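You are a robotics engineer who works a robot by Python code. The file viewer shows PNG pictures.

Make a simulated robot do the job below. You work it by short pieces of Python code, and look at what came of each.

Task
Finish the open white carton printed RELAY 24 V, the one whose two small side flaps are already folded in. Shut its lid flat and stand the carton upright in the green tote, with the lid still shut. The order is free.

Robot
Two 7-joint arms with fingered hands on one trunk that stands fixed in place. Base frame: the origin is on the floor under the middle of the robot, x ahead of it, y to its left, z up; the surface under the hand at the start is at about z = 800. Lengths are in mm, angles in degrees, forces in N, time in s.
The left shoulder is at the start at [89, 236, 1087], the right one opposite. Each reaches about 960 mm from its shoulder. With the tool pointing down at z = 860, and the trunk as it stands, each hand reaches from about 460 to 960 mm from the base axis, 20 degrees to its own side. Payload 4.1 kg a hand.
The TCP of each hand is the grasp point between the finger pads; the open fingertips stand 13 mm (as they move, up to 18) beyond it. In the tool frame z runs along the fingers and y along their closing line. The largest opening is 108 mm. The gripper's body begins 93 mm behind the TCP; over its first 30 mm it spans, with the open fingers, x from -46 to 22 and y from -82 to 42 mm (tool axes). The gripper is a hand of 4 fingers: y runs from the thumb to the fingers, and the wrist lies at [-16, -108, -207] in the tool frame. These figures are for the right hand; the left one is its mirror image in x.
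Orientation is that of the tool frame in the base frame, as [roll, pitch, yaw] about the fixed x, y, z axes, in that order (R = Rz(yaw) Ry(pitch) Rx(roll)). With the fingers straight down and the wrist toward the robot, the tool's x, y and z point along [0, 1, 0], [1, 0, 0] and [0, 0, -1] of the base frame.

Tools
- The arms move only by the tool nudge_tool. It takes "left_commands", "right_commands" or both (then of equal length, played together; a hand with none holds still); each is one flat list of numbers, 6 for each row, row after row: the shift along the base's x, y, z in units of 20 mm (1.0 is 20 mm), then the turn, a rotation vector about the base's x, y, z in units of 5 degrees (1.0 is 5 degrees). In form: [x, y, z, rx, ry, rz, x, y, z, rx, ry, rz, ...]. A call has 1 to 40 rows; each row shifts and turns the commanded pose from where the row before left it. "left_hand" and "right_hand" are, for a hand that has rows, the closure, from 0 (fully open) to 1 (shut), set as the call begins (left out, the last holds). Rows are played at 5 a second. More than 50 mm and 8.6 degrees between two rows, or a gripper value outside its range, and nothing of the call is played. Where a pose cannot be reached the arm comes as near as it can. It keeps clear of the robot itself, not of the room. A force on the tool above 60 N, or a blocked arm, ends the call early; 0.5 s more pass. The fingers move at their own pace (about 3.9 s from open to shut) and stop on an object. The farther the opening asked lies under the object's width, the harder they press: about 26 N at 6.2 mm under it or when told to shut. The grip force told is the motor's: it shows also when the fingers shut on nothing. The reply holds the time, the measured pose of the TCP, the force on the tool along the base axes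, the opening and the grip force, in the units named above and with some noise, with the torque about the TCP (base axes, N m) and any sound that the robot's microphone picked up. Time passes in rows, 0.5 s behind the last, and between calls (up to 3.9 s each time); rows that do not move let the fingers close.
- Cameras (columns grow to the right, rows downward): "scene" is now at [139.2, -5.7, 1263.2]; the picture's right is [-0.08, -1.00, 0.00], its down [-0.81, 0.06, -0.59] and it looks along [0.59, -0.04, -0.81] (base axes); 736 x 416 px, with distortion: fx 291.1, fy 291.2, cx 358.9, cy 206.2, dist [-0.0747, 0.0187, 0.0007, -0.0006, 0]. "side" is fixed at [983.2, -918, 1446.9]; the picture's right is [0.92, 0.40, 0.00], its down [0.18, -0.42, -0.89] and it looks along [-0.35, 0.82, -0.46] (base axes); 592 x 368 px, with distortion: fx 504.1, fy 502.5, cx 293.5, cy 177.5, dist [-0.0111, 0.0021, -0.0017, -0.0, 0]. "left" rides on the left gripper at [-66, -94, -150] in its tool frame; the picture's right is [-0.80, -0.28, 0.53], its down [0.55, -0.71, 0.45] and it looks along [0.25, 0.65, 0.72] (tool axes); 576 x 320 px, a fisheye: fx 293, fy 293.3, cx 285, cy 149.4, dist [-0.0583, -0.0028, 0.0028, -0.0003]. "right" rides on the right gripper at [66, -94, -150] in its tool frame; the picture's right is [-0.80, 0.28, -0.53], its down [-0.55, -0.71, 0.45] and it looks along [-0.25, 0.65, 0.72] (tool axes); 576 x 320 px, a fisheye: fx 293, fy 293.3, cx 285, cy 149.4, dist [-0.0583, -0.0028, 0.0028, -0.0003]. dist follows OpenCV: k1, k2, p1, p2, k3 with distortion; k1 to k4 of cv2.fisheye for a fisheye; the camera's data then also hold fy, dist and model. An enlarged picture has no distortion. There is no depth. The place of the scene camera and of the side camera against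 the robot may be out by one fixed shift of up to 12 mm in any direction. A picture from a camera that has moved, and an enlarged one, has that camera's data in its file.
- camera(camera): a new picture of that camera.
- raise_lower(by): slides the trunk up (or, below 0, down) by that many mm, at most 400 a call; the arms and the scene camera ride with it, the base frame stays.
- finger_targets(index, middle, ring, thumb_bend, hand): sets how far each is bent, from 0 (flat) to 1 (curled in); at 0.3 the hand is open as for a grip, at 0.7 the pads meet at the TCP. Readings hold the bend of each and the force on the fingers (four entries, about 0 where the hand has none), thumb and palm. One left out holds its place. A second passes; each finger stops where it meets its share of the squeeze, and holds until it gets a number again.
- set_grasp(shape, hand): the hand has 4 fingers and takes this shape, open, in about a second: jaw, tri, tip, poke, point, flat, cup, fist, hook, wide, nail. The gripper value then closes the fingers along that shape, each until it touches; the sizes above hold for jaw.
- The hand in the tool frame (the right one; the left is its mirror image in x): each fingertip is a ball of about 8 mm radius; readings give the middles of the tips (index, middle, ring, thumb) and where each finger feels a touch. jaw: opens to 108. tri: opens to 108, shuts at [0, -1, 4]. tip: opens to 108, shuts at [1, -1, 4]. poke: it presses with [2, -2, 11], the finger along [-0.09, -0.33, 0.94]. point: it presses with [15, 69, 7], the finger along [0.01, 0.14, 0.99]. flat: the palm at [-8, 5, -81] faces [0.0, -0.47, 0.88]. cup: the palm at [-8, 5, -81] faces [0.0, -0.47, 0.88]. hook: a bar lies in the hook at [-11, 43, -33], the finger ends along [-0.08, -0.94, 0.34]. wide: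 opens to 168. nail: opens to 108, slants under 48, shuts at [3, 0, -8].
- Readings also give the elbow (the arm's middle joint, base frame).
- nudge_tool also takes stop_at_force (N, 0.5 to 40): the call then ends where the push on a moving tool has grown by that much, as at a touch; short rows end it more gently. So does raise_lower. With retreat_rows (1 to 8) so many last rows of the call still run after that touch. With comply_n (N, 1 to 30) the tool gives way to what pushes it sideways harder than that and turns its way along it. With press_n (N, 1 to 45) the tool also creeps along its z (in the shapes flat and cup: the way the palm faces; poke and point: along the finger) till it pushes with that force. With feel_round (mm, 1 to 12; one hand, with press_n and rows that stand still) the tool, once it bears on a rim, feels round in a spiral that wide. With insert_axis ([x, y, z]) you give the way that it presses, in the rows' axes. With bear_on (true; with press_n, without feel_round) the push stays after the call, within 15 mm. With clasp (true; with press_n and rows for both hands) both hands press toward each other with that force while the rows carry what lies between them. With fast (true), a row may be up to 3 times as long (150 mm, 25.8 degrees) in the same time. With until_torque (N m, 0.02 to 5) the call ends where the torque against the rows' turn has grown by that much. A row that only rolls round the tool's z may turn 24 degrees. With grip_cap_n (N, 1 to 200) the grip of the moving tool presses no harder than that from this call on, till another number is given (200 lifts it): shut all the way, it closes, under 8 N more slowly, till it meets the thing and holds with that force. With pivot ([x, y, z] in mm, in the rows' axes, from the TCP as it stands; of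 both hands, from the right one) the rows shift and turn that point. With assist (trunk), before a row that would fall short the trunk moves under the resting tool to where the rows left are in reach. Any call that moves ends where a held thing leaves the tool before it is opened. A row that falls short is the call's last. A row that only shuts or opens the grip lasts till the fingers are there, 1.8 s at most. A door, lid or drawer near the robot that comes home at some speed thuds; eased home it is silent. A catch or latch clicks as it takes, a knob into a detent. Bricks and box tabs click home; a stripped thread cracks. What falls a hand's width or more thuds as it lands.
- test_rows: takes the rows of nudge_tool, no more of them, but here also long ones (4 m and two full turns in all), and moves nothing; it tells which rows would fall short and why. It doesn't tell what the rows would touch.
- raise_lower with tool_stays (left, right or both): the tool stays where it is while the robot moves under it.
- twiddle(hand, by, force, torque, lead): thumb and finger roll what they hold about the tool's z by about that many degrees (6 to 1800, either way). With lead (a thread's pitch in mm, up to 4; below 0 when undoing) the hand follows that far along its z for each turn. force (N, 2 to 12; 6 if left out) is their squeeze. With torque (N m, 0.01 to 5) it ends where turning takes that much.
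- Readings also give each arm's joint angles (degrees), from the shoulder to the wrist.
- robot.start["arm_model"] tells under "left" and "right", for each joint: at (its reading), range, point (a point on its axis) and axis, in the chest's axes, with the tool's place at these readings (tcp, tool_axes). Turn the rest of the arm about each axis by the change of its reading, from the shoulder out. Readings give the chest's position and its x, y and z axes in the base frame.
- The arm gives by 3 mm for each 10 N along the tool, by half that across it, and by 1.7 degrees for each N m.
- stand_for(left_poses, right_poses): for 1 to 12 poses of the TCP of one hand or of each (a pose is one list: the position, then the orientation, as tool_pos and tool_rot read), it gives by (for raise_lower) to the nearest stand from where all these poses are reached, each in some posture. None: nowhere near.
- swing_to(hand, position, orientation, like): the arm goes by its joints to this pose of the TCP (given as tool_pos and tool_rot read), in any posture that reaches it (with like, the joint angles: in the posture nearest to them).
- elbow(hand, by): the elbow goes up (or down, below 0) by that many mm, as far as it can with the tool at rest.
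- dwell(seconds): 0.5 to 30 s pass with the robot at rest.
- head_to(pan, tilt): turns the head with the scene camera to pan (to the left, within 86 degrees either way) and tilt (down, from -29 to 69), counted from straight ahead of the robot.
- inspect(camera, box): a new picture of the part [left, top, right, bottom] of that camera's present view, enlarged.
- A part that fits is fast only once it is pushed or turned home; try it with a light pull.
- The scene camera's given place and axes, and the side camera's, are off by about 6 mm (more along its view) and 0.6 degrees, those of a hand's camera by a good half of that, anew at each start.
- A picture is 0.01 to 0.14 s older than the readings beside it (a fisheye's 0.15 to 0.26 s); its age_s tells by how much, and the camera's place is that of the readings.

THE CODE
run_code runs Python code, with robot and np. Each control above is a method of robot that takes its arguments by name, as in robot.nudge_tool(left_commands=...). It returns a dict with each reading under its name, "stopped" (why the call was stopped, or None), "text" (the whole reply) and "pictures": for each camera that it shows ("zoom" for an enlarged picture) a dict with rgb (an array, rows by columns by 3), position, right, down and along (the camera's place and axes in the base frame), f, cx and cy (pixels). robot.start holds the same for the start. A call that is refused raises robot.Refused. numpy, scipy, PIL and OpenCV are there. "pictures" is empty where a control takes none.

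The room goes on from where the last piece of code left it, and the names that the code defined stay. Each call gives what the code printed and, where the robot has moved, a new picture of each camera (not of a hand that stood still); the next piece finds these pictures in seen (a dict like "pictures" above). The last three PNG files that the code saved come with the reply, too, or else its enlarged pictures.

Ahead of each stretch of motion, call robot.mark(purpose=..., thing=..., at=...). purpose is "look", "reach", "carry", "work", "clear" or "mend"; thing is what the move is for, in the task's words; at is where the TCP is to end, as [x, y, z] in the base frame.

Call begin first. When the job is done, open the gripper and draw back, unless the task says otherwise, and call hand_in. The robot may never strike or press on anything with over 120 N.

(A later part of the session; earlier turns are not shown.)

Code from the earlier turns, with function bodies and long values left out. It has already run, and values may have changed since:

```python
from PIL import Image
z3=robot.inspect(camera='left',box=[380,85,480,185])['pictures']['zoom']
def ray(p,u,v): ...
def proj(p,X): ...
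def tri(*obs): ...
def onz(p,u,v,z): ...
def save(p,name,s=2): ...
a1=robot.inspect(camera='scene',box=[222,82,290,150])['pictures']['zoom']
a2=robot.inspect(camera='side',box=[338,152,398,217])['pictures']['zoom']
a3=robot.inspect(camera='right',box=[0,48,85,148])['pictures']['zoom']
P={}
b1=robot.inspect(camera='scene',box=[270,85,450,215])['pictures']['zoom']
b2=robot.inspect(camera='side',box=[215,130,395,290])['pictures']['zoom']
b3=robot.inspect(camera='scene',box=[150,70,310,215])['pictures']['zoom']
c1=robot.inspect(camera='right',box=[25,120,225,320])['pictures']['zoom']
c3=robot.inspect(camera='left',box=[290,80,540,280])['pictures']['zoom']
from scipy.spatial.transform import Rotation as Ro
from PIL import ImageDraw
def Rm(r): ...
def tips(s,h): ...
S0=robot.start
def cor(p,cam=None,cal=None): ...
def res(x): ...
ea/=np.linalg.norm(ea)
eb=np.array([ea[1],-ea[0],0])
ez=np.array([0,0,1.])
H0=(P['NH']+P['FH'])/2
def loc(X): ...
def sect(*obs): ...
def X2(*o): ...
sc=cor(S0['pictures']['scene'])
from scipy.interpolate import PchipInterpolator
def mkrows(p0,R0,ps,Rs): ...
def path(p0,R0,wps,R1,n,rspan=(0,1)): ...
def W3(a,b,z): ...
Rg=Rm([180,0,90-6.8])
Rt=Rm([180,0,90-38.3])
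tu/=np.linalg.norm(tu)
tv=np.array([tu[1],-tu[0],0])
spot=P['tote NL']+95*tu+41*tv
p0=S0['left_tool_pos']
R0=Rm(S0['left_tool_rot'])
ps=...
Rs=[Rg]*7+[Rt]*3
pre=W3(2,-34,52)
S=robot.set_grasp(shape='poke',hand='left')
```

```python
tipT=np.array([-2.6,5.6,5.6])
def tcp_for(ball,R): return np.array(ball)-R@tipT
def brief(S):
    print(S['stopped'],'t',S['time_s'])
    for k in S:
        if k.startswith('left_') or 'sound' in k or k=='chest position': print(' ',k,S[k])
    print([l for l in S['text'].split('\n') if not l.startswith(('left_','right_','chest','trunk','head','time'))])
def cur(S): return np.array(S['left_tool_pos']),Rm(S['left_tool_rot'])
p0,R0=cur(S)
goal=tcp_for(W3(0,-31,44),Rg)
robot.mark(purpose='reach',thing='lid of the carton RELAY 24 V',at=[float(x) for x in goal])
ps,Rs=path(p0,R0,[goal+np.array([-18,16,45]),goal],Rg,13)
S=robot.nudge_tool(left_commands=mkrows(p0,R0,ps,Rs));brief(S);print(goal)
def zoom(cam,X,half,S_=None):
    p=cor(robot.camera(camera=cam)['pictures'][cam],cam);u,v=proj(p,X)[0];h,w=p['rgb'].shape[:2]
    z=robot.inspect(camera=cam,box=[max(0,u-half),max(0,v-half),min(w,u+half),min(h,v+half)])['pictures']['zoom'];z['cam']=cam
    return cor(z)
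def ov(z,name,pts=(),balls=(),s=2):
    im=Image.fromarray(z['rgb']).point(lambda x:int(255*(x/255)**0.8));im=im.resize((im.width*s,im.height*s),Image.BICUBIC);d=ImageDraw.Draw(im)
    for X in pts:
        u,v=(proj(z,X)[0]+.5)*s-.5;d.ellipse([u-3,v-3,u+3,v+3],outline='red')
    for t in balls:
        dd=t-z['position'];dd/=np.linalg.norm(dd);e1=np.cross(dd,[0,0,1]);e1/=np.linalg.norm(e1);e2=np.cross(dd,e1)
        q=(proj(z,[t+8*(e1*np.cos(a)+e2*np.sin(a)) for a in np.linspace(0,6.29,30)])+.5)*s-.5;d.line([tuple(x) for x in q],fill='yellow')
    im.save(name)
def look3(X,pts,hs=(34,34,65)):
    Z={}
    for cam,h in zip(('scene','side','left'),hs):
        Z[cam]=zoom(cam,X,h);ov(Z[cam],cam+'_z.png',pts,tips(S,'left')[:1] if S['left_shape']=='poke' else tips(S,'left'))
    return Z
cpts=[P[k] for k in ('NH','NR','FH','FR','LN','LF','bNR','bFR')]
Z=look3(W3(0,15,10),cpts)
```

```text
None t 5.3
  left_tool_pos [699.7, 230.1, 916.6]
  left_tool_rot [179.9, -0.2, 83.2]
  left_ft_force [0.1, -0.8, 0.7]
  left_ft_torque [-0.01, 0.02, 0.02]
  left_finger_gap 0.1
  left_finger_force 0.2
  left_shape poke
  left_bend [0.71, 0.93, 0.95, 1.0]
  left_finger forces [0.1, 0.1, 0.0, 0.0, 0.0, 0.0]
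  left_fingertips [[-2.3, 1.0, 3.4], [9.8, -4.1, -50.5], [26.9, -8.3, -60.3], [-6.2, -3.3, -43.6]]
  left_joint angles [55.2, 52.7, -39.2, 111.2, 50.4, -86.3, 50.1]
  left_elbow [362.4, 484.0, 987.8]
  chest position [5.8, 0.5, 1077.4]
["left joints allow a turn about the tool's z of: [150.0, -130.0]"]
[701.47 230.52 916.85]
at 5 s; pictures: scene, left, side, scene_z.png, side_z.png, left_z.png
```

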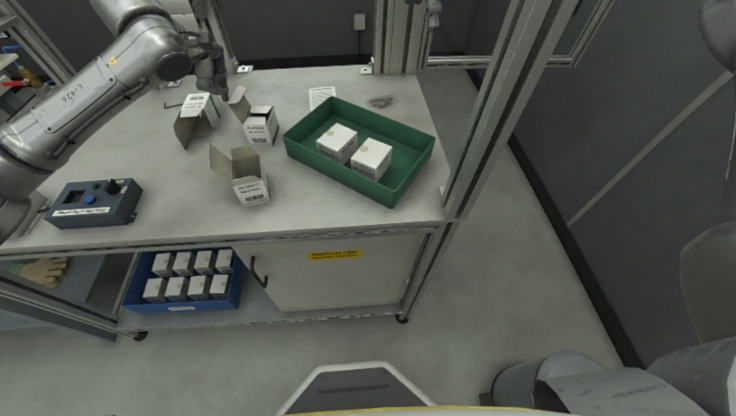

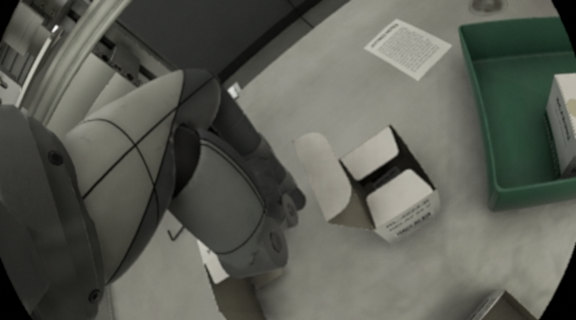

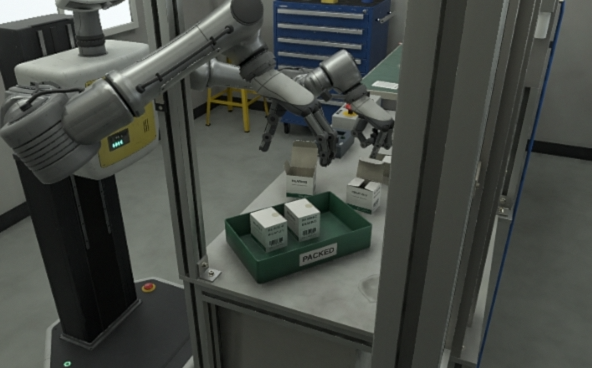

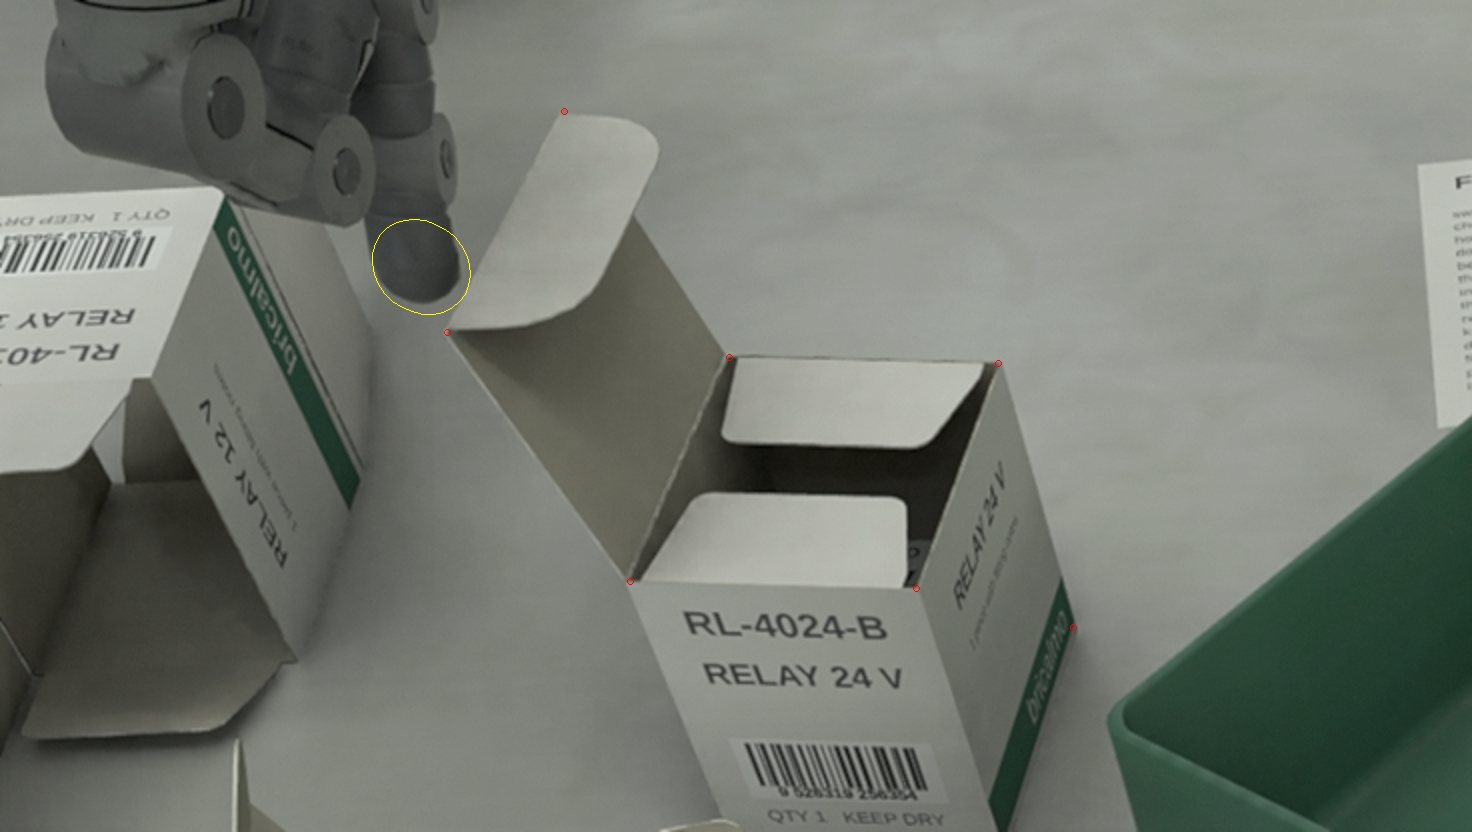

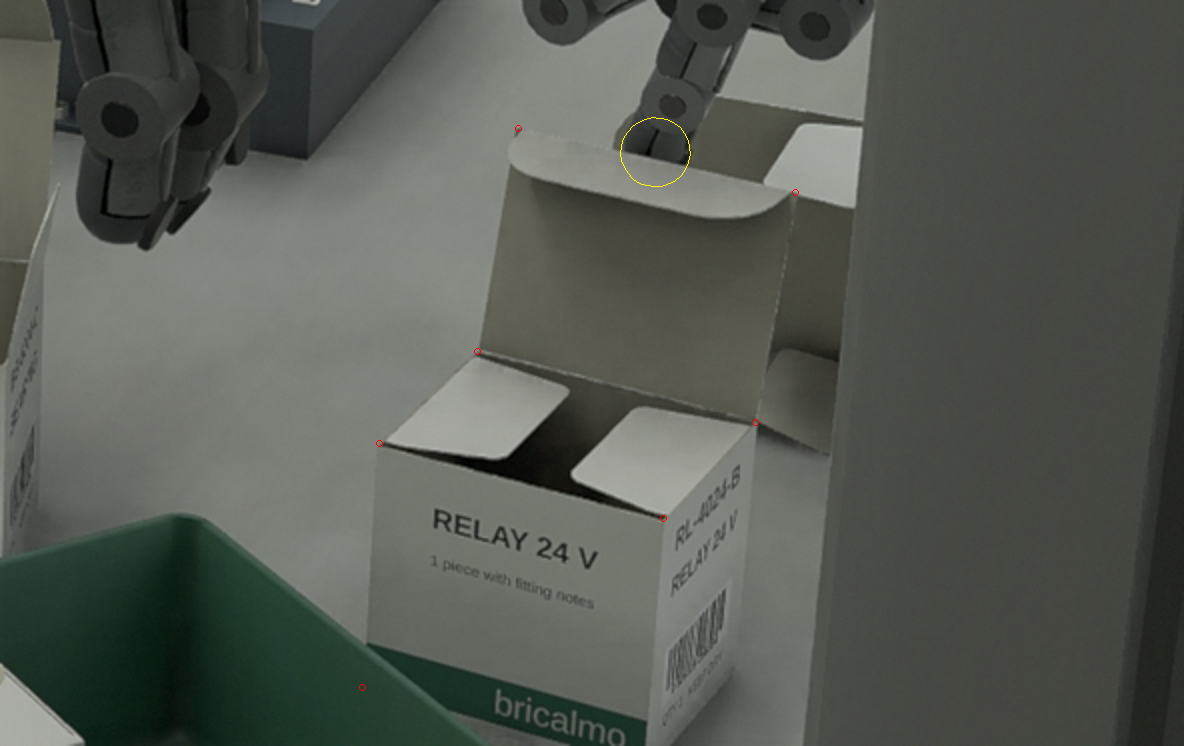

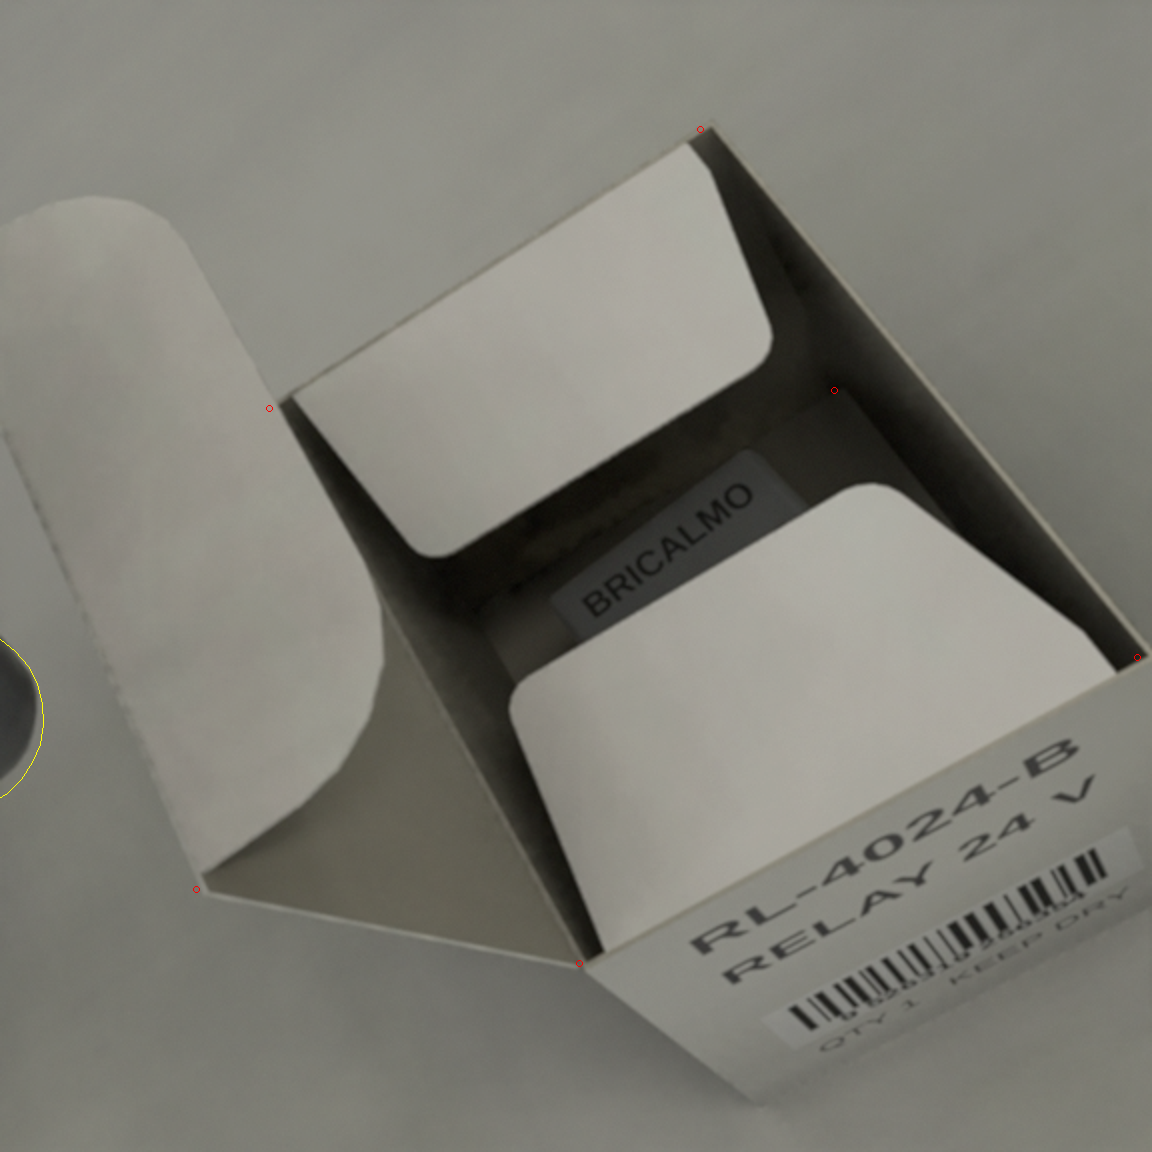

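```python
tipT=np.array(S['left_fingertips'][0])
def ball(th,r,a=0,b0=0):
    t=np.radians(th);return W3(a,b0+r*np.cos(t)-8*np.sin(t),r*np.sin(t)+8*np.cos(t))
p0,R0=cur(S);print(loc(tips(S,'left')[0]))
B=[W3(-3,-27,46),W3(0,-22,46)]+[ball(t,r) for t,r in zip(np.linspace(100,68,8),np.linspace(47.5,45,8))]
ps=[tcp_for(b,Rg) for b in B]
robot.mark(purpose='work',thing='lid of the carton RELAY 24 V',at=[float(x) for x in ps[-1]])
S=robot.nudge_tool(left_commands=mkrows(p0,Rg,ps,[Rg]*len(ps)),stop_at_force=6);brief(S);print(ps[-1],loc(tips(S,'left')[0]))
bpts=[P[k] for k in ('NH','NR','FH','FR','bNR','bFR')]
Z=look3(W3(0,25,0),bpts,hs=(36,36,75))
```

```text
[ -6.3  -30.69  45.95]
None t 7.7
  left_tool_pos [701.8, 190.7, 917.5]
  left_tool_rot [179.9, -0.2, 83.2]
  left_ft_force [0.3, -0.7, -0.4]
  left_ft_torque [0.02, 0.0, 0.0]
  left_finger_gap 0.1
  left_finger_force 0.1
  left_shape poke
  left_bend [0.71, 0.93, 0.95, 1.0]
  left_finger forces [0.0, 0.1, 0.0, 0.1, 0.0, 0.1]
  left_fingertips [[-2.3, 1.0, 3.4], [9.8, -4.1, -50.5], [26.9, -8.3, -60.3], [-6.2, -3.3, -43.6]]
  left_joint angles [57.6, 48.4, -41.5, 110.7, 48.1, -88.6, 53.1]
  left_elbow [387.2, 456.7, 986.5]
  chest position [5.8, 0.3, 1077.4]
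["left joints allow a turn about the tool's z of: [150.0, -160.0]"]
[701.22 189.52 915.37] [ 0.44  8.19 46.85]
at 8 s; pictures: scene, left, side, scene_z.png, side_z.png, left_z.png
```

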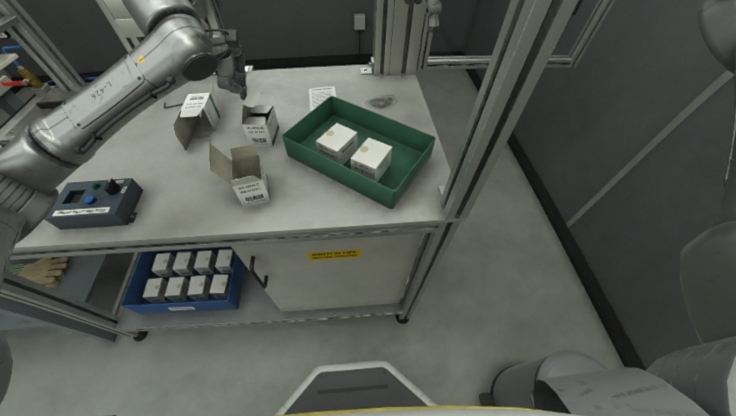

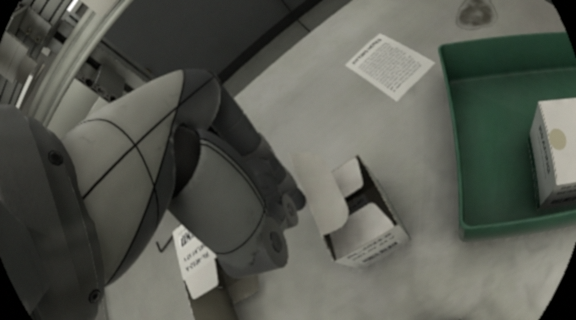

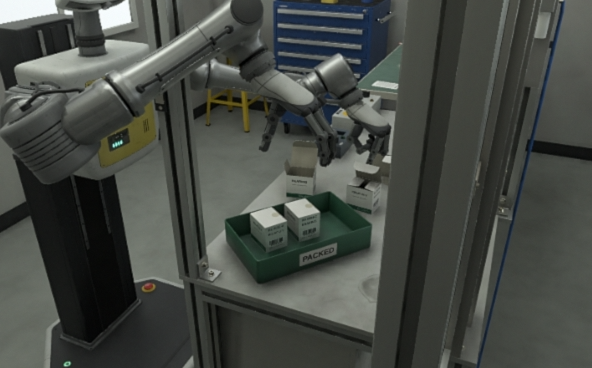

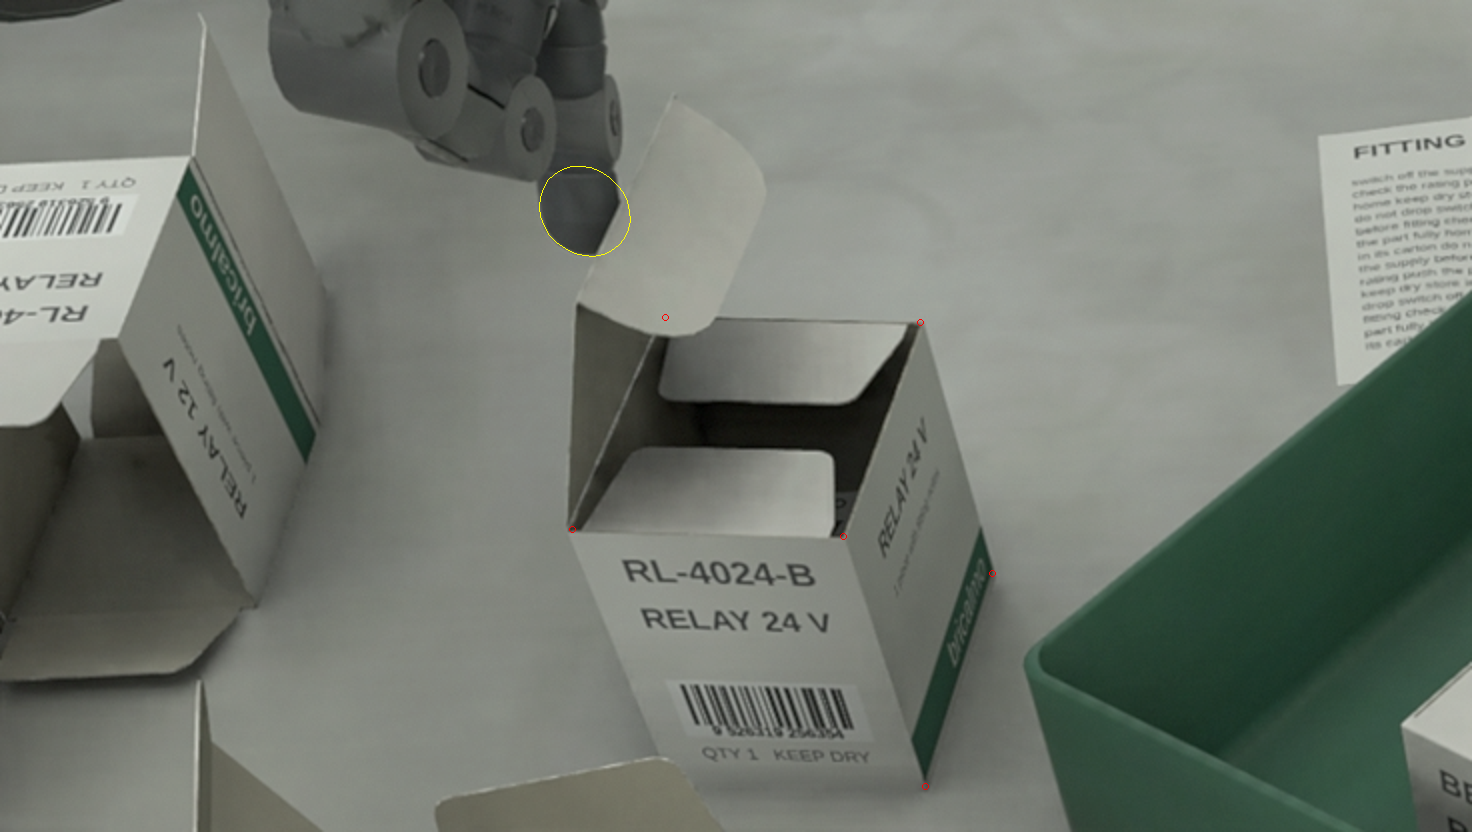

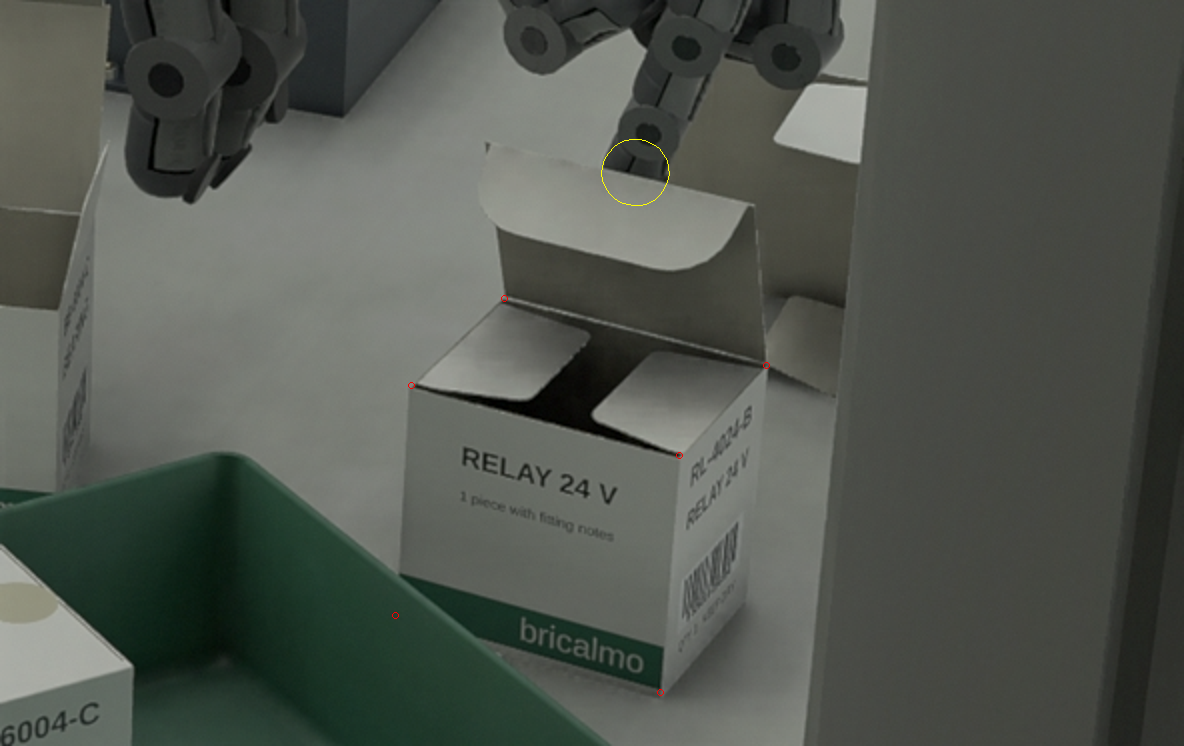

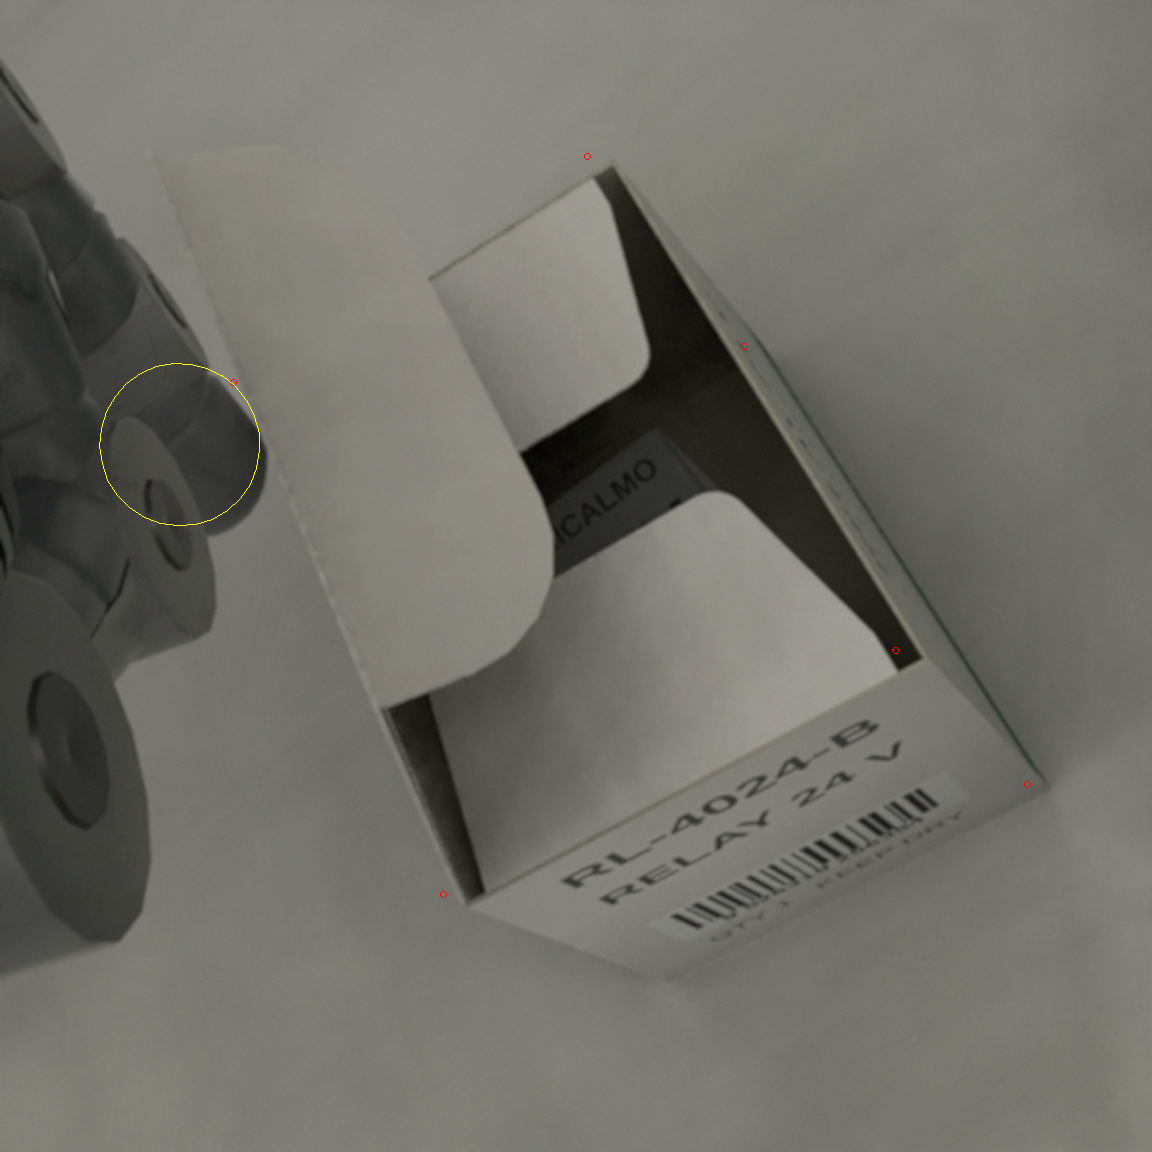

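```python
p0,R0=cur(S)
B=[ball(t,r) for t,r in zip(np.linspace(63,25.5,8),np.linspace(46,44,8))]
ps=[tcp_for(b,Rg) for b in B]
robot.mark(purpose='work',thing='lid of the carton RELAY 24 V',at=[float(x) for x in ps[-1]])
S=robot.nudge_tool(left_commands=mkrows(p0,Rg,ps,[Rg]*len(ps)),stop_at_force=4);brief(S);print(ps[-1],loc(tips(S,'left')[0]))
Z=look3(W3(0,35,0),bpts,hs=(34,34,75))
```

```text
None t 9.8
  left_tool_pos [698.1, 161.9, 896.2]
  left_tool_rot [179.9, -0.2, 83.2]
  left_ft_force [-0.2, -0.2, 0.1]
  left_ft_torque [0.0, -0.02, 0.01]
  left_finger_gap 0.1
  left_finger_force 0.1
  left_shape poke
  left_bend [0.71, 0.93, 0.95, 1.0]
  left_finger forces [0.1, 0.0, 0.1, 0.0, 0.0, 0.1]
  left_fingertips [[-2.3, 1.0, 3.4], [9.8, -4.1, -50.5], [26.9, -8.3, -60.3], [-6.2, -3.3, -43.6]]
  left_joint angles [57.2, 45.1, -44.0, 110.9, 44.6, -89.0, 55.8]
  left_elbow [393.3, 437.8, 971.4]
  chest position [5.8, 0.2, 1077.4]
["left joints allow a turn about the tool's z of: [200.0, -150.0]"]
[698.05 162.88 896.81] [ 0.17 37.22 25.55]
at 10 s; pictures: scene, left, side, scene_z.png, side_z.png, left_z.png
```

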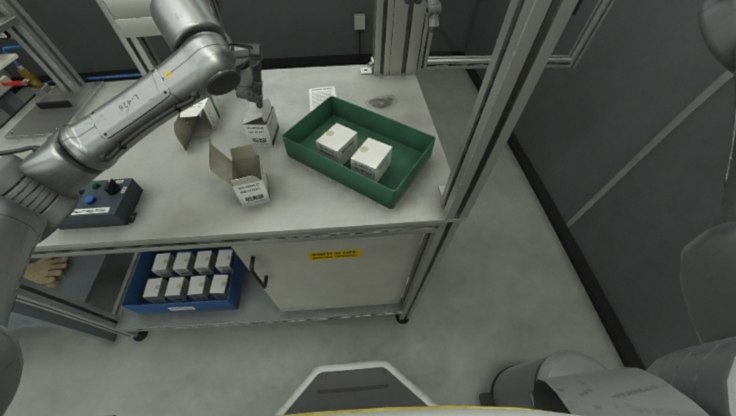

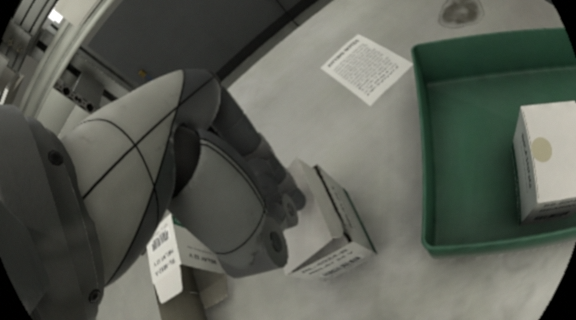

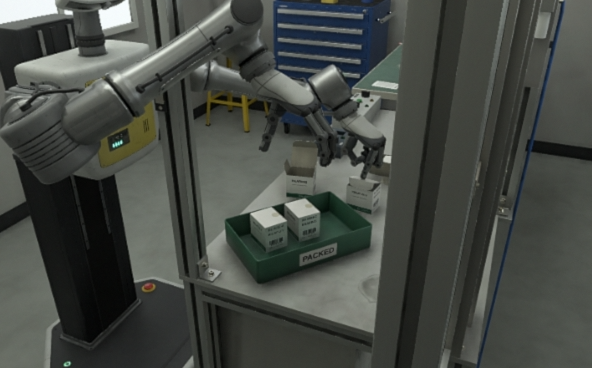

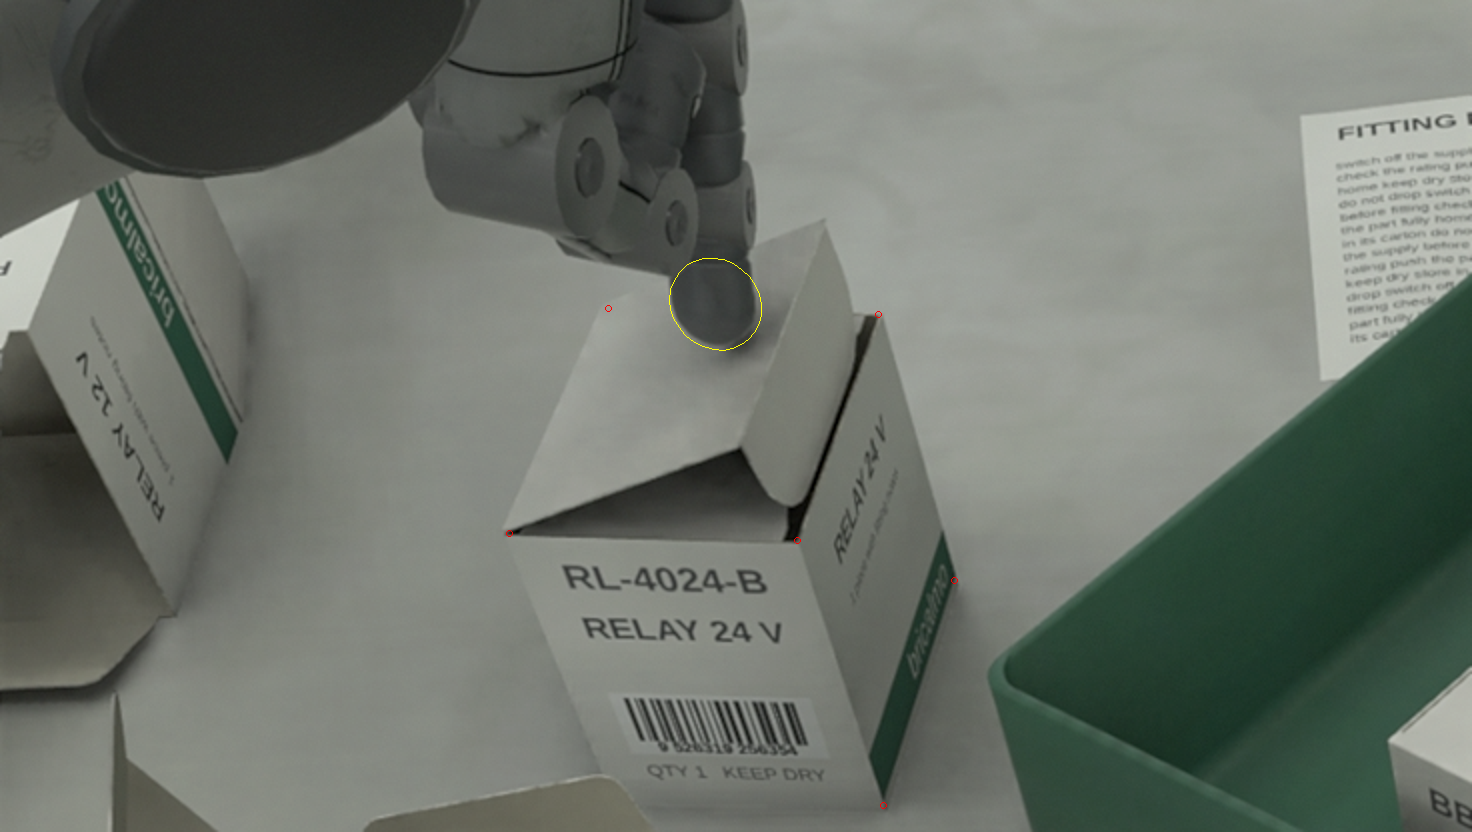

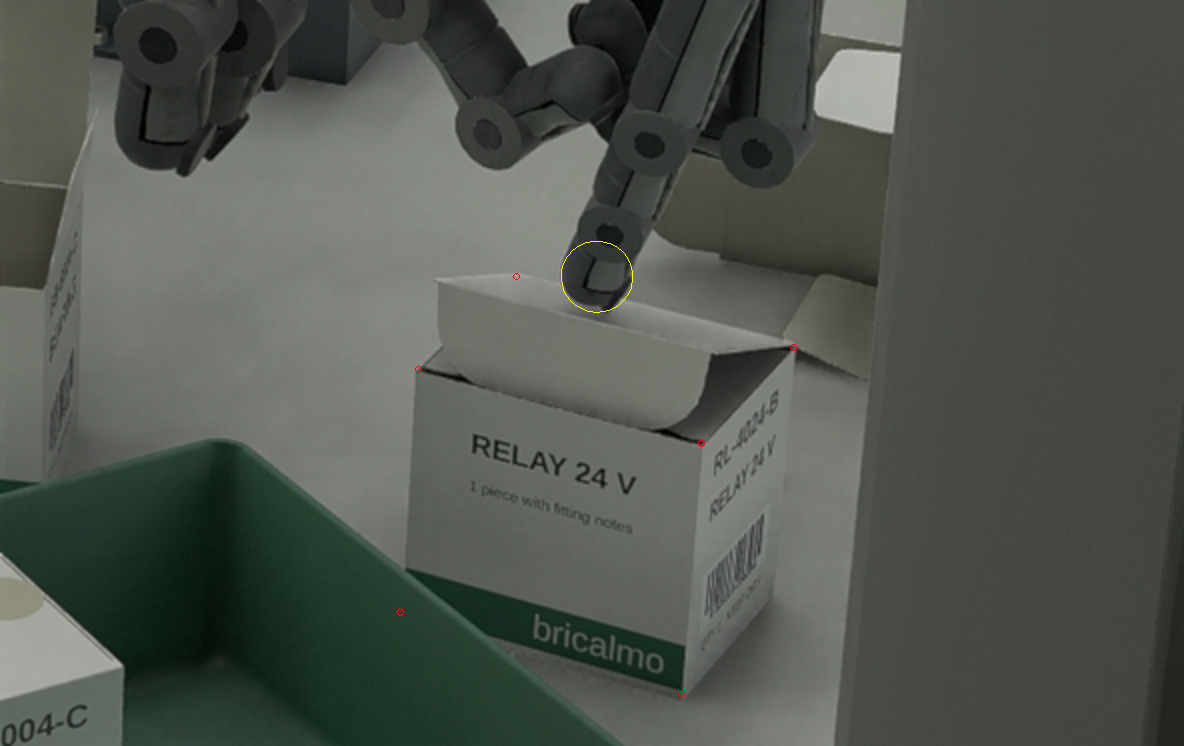

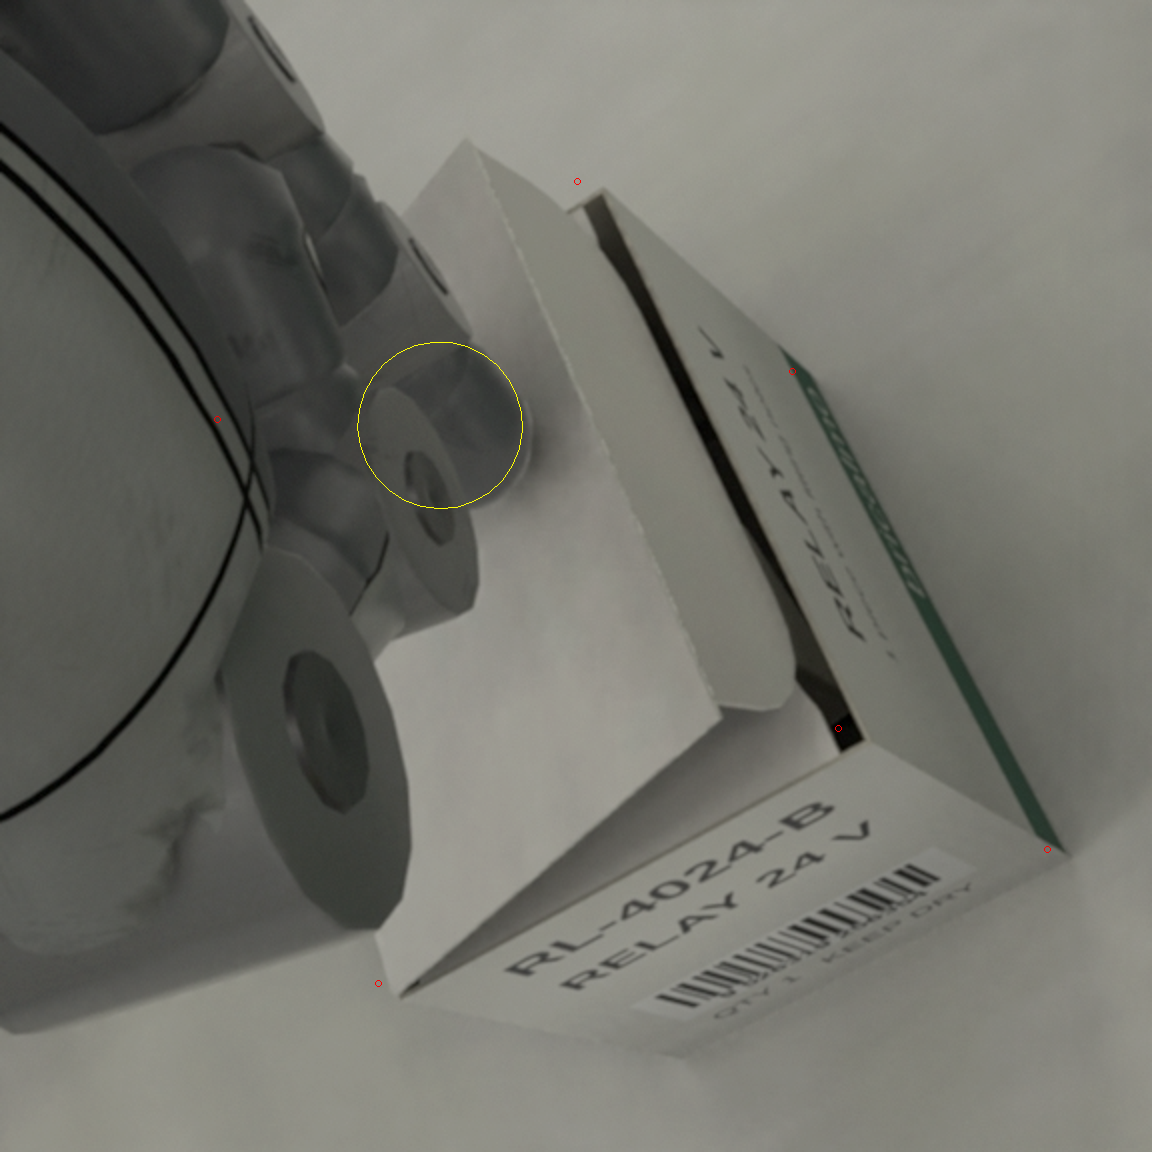

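```python
p0,R0=cur(S)
ths=[21,17.5,14,11,8,6,4.5,3,1.8,0.6,-0.5,-1.5,-2.5]
B=[ball(t,44.7) for t in ths]
ps=[tcp_for(b,Rg) for b in B]
robot.mark(purpose='work',thing='lid of the carton RELAY 24 V',at=[float(x) for x in ps[-1]])
S=robot.nudge_tool(left_commands=mkrows(p0,Rg,ps,[Rg]*len(ps)),stop_at_force=7);brief(S);print(ps[-1],loc(tips(S,'left')[0]))
Z=look3(W3(0,35,-5),bpts,hs=(30,30,75))
```

```text
None t 12.6
  left_tool_pos [697.2, 154.0, 879.9]
  left_tool_rot [179.8, -0.1, 83.2]
  left_ft_force [0.2, 0.5, 3.6]
  left_ft_torque [0.0, 0.02, -0.01]
  left_finger_gap 0.1
  left_finger_force 0.1
  left_shape poke
  left_bend [0.71, 0.93, 0.95, 1.0]
  left_finger forces [4.1, 0.0, 0.0, 0.1, 0.0, 0.0]
  left_fingertips [[-1.7, 0.1, 3.2], [9.8, -4.1, -50.5], [26.9, -8.3, -60.3], [-6.2, -3.3, -43.6]]
  left_touch [[-4.9, 4.0, 12.5], None, None, None]
  left_joint angles [56.0, 43.9, -45.2, 110.6, 42.4, -88.0, 56.4]
  left_elbow [391.4, 435.6, 960.9]
  chest position [5.4, 0.2, 1077.4]
["left joints allow a turn about the tool's z of: [210.0, -120.0]", 'heard: thud']
[697.01 154.2  876.69] [-0.68 44.58  9.45]
at 13 s; pictures: scene, left, side, scene_z.png, side_z.png, left_z.png
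```

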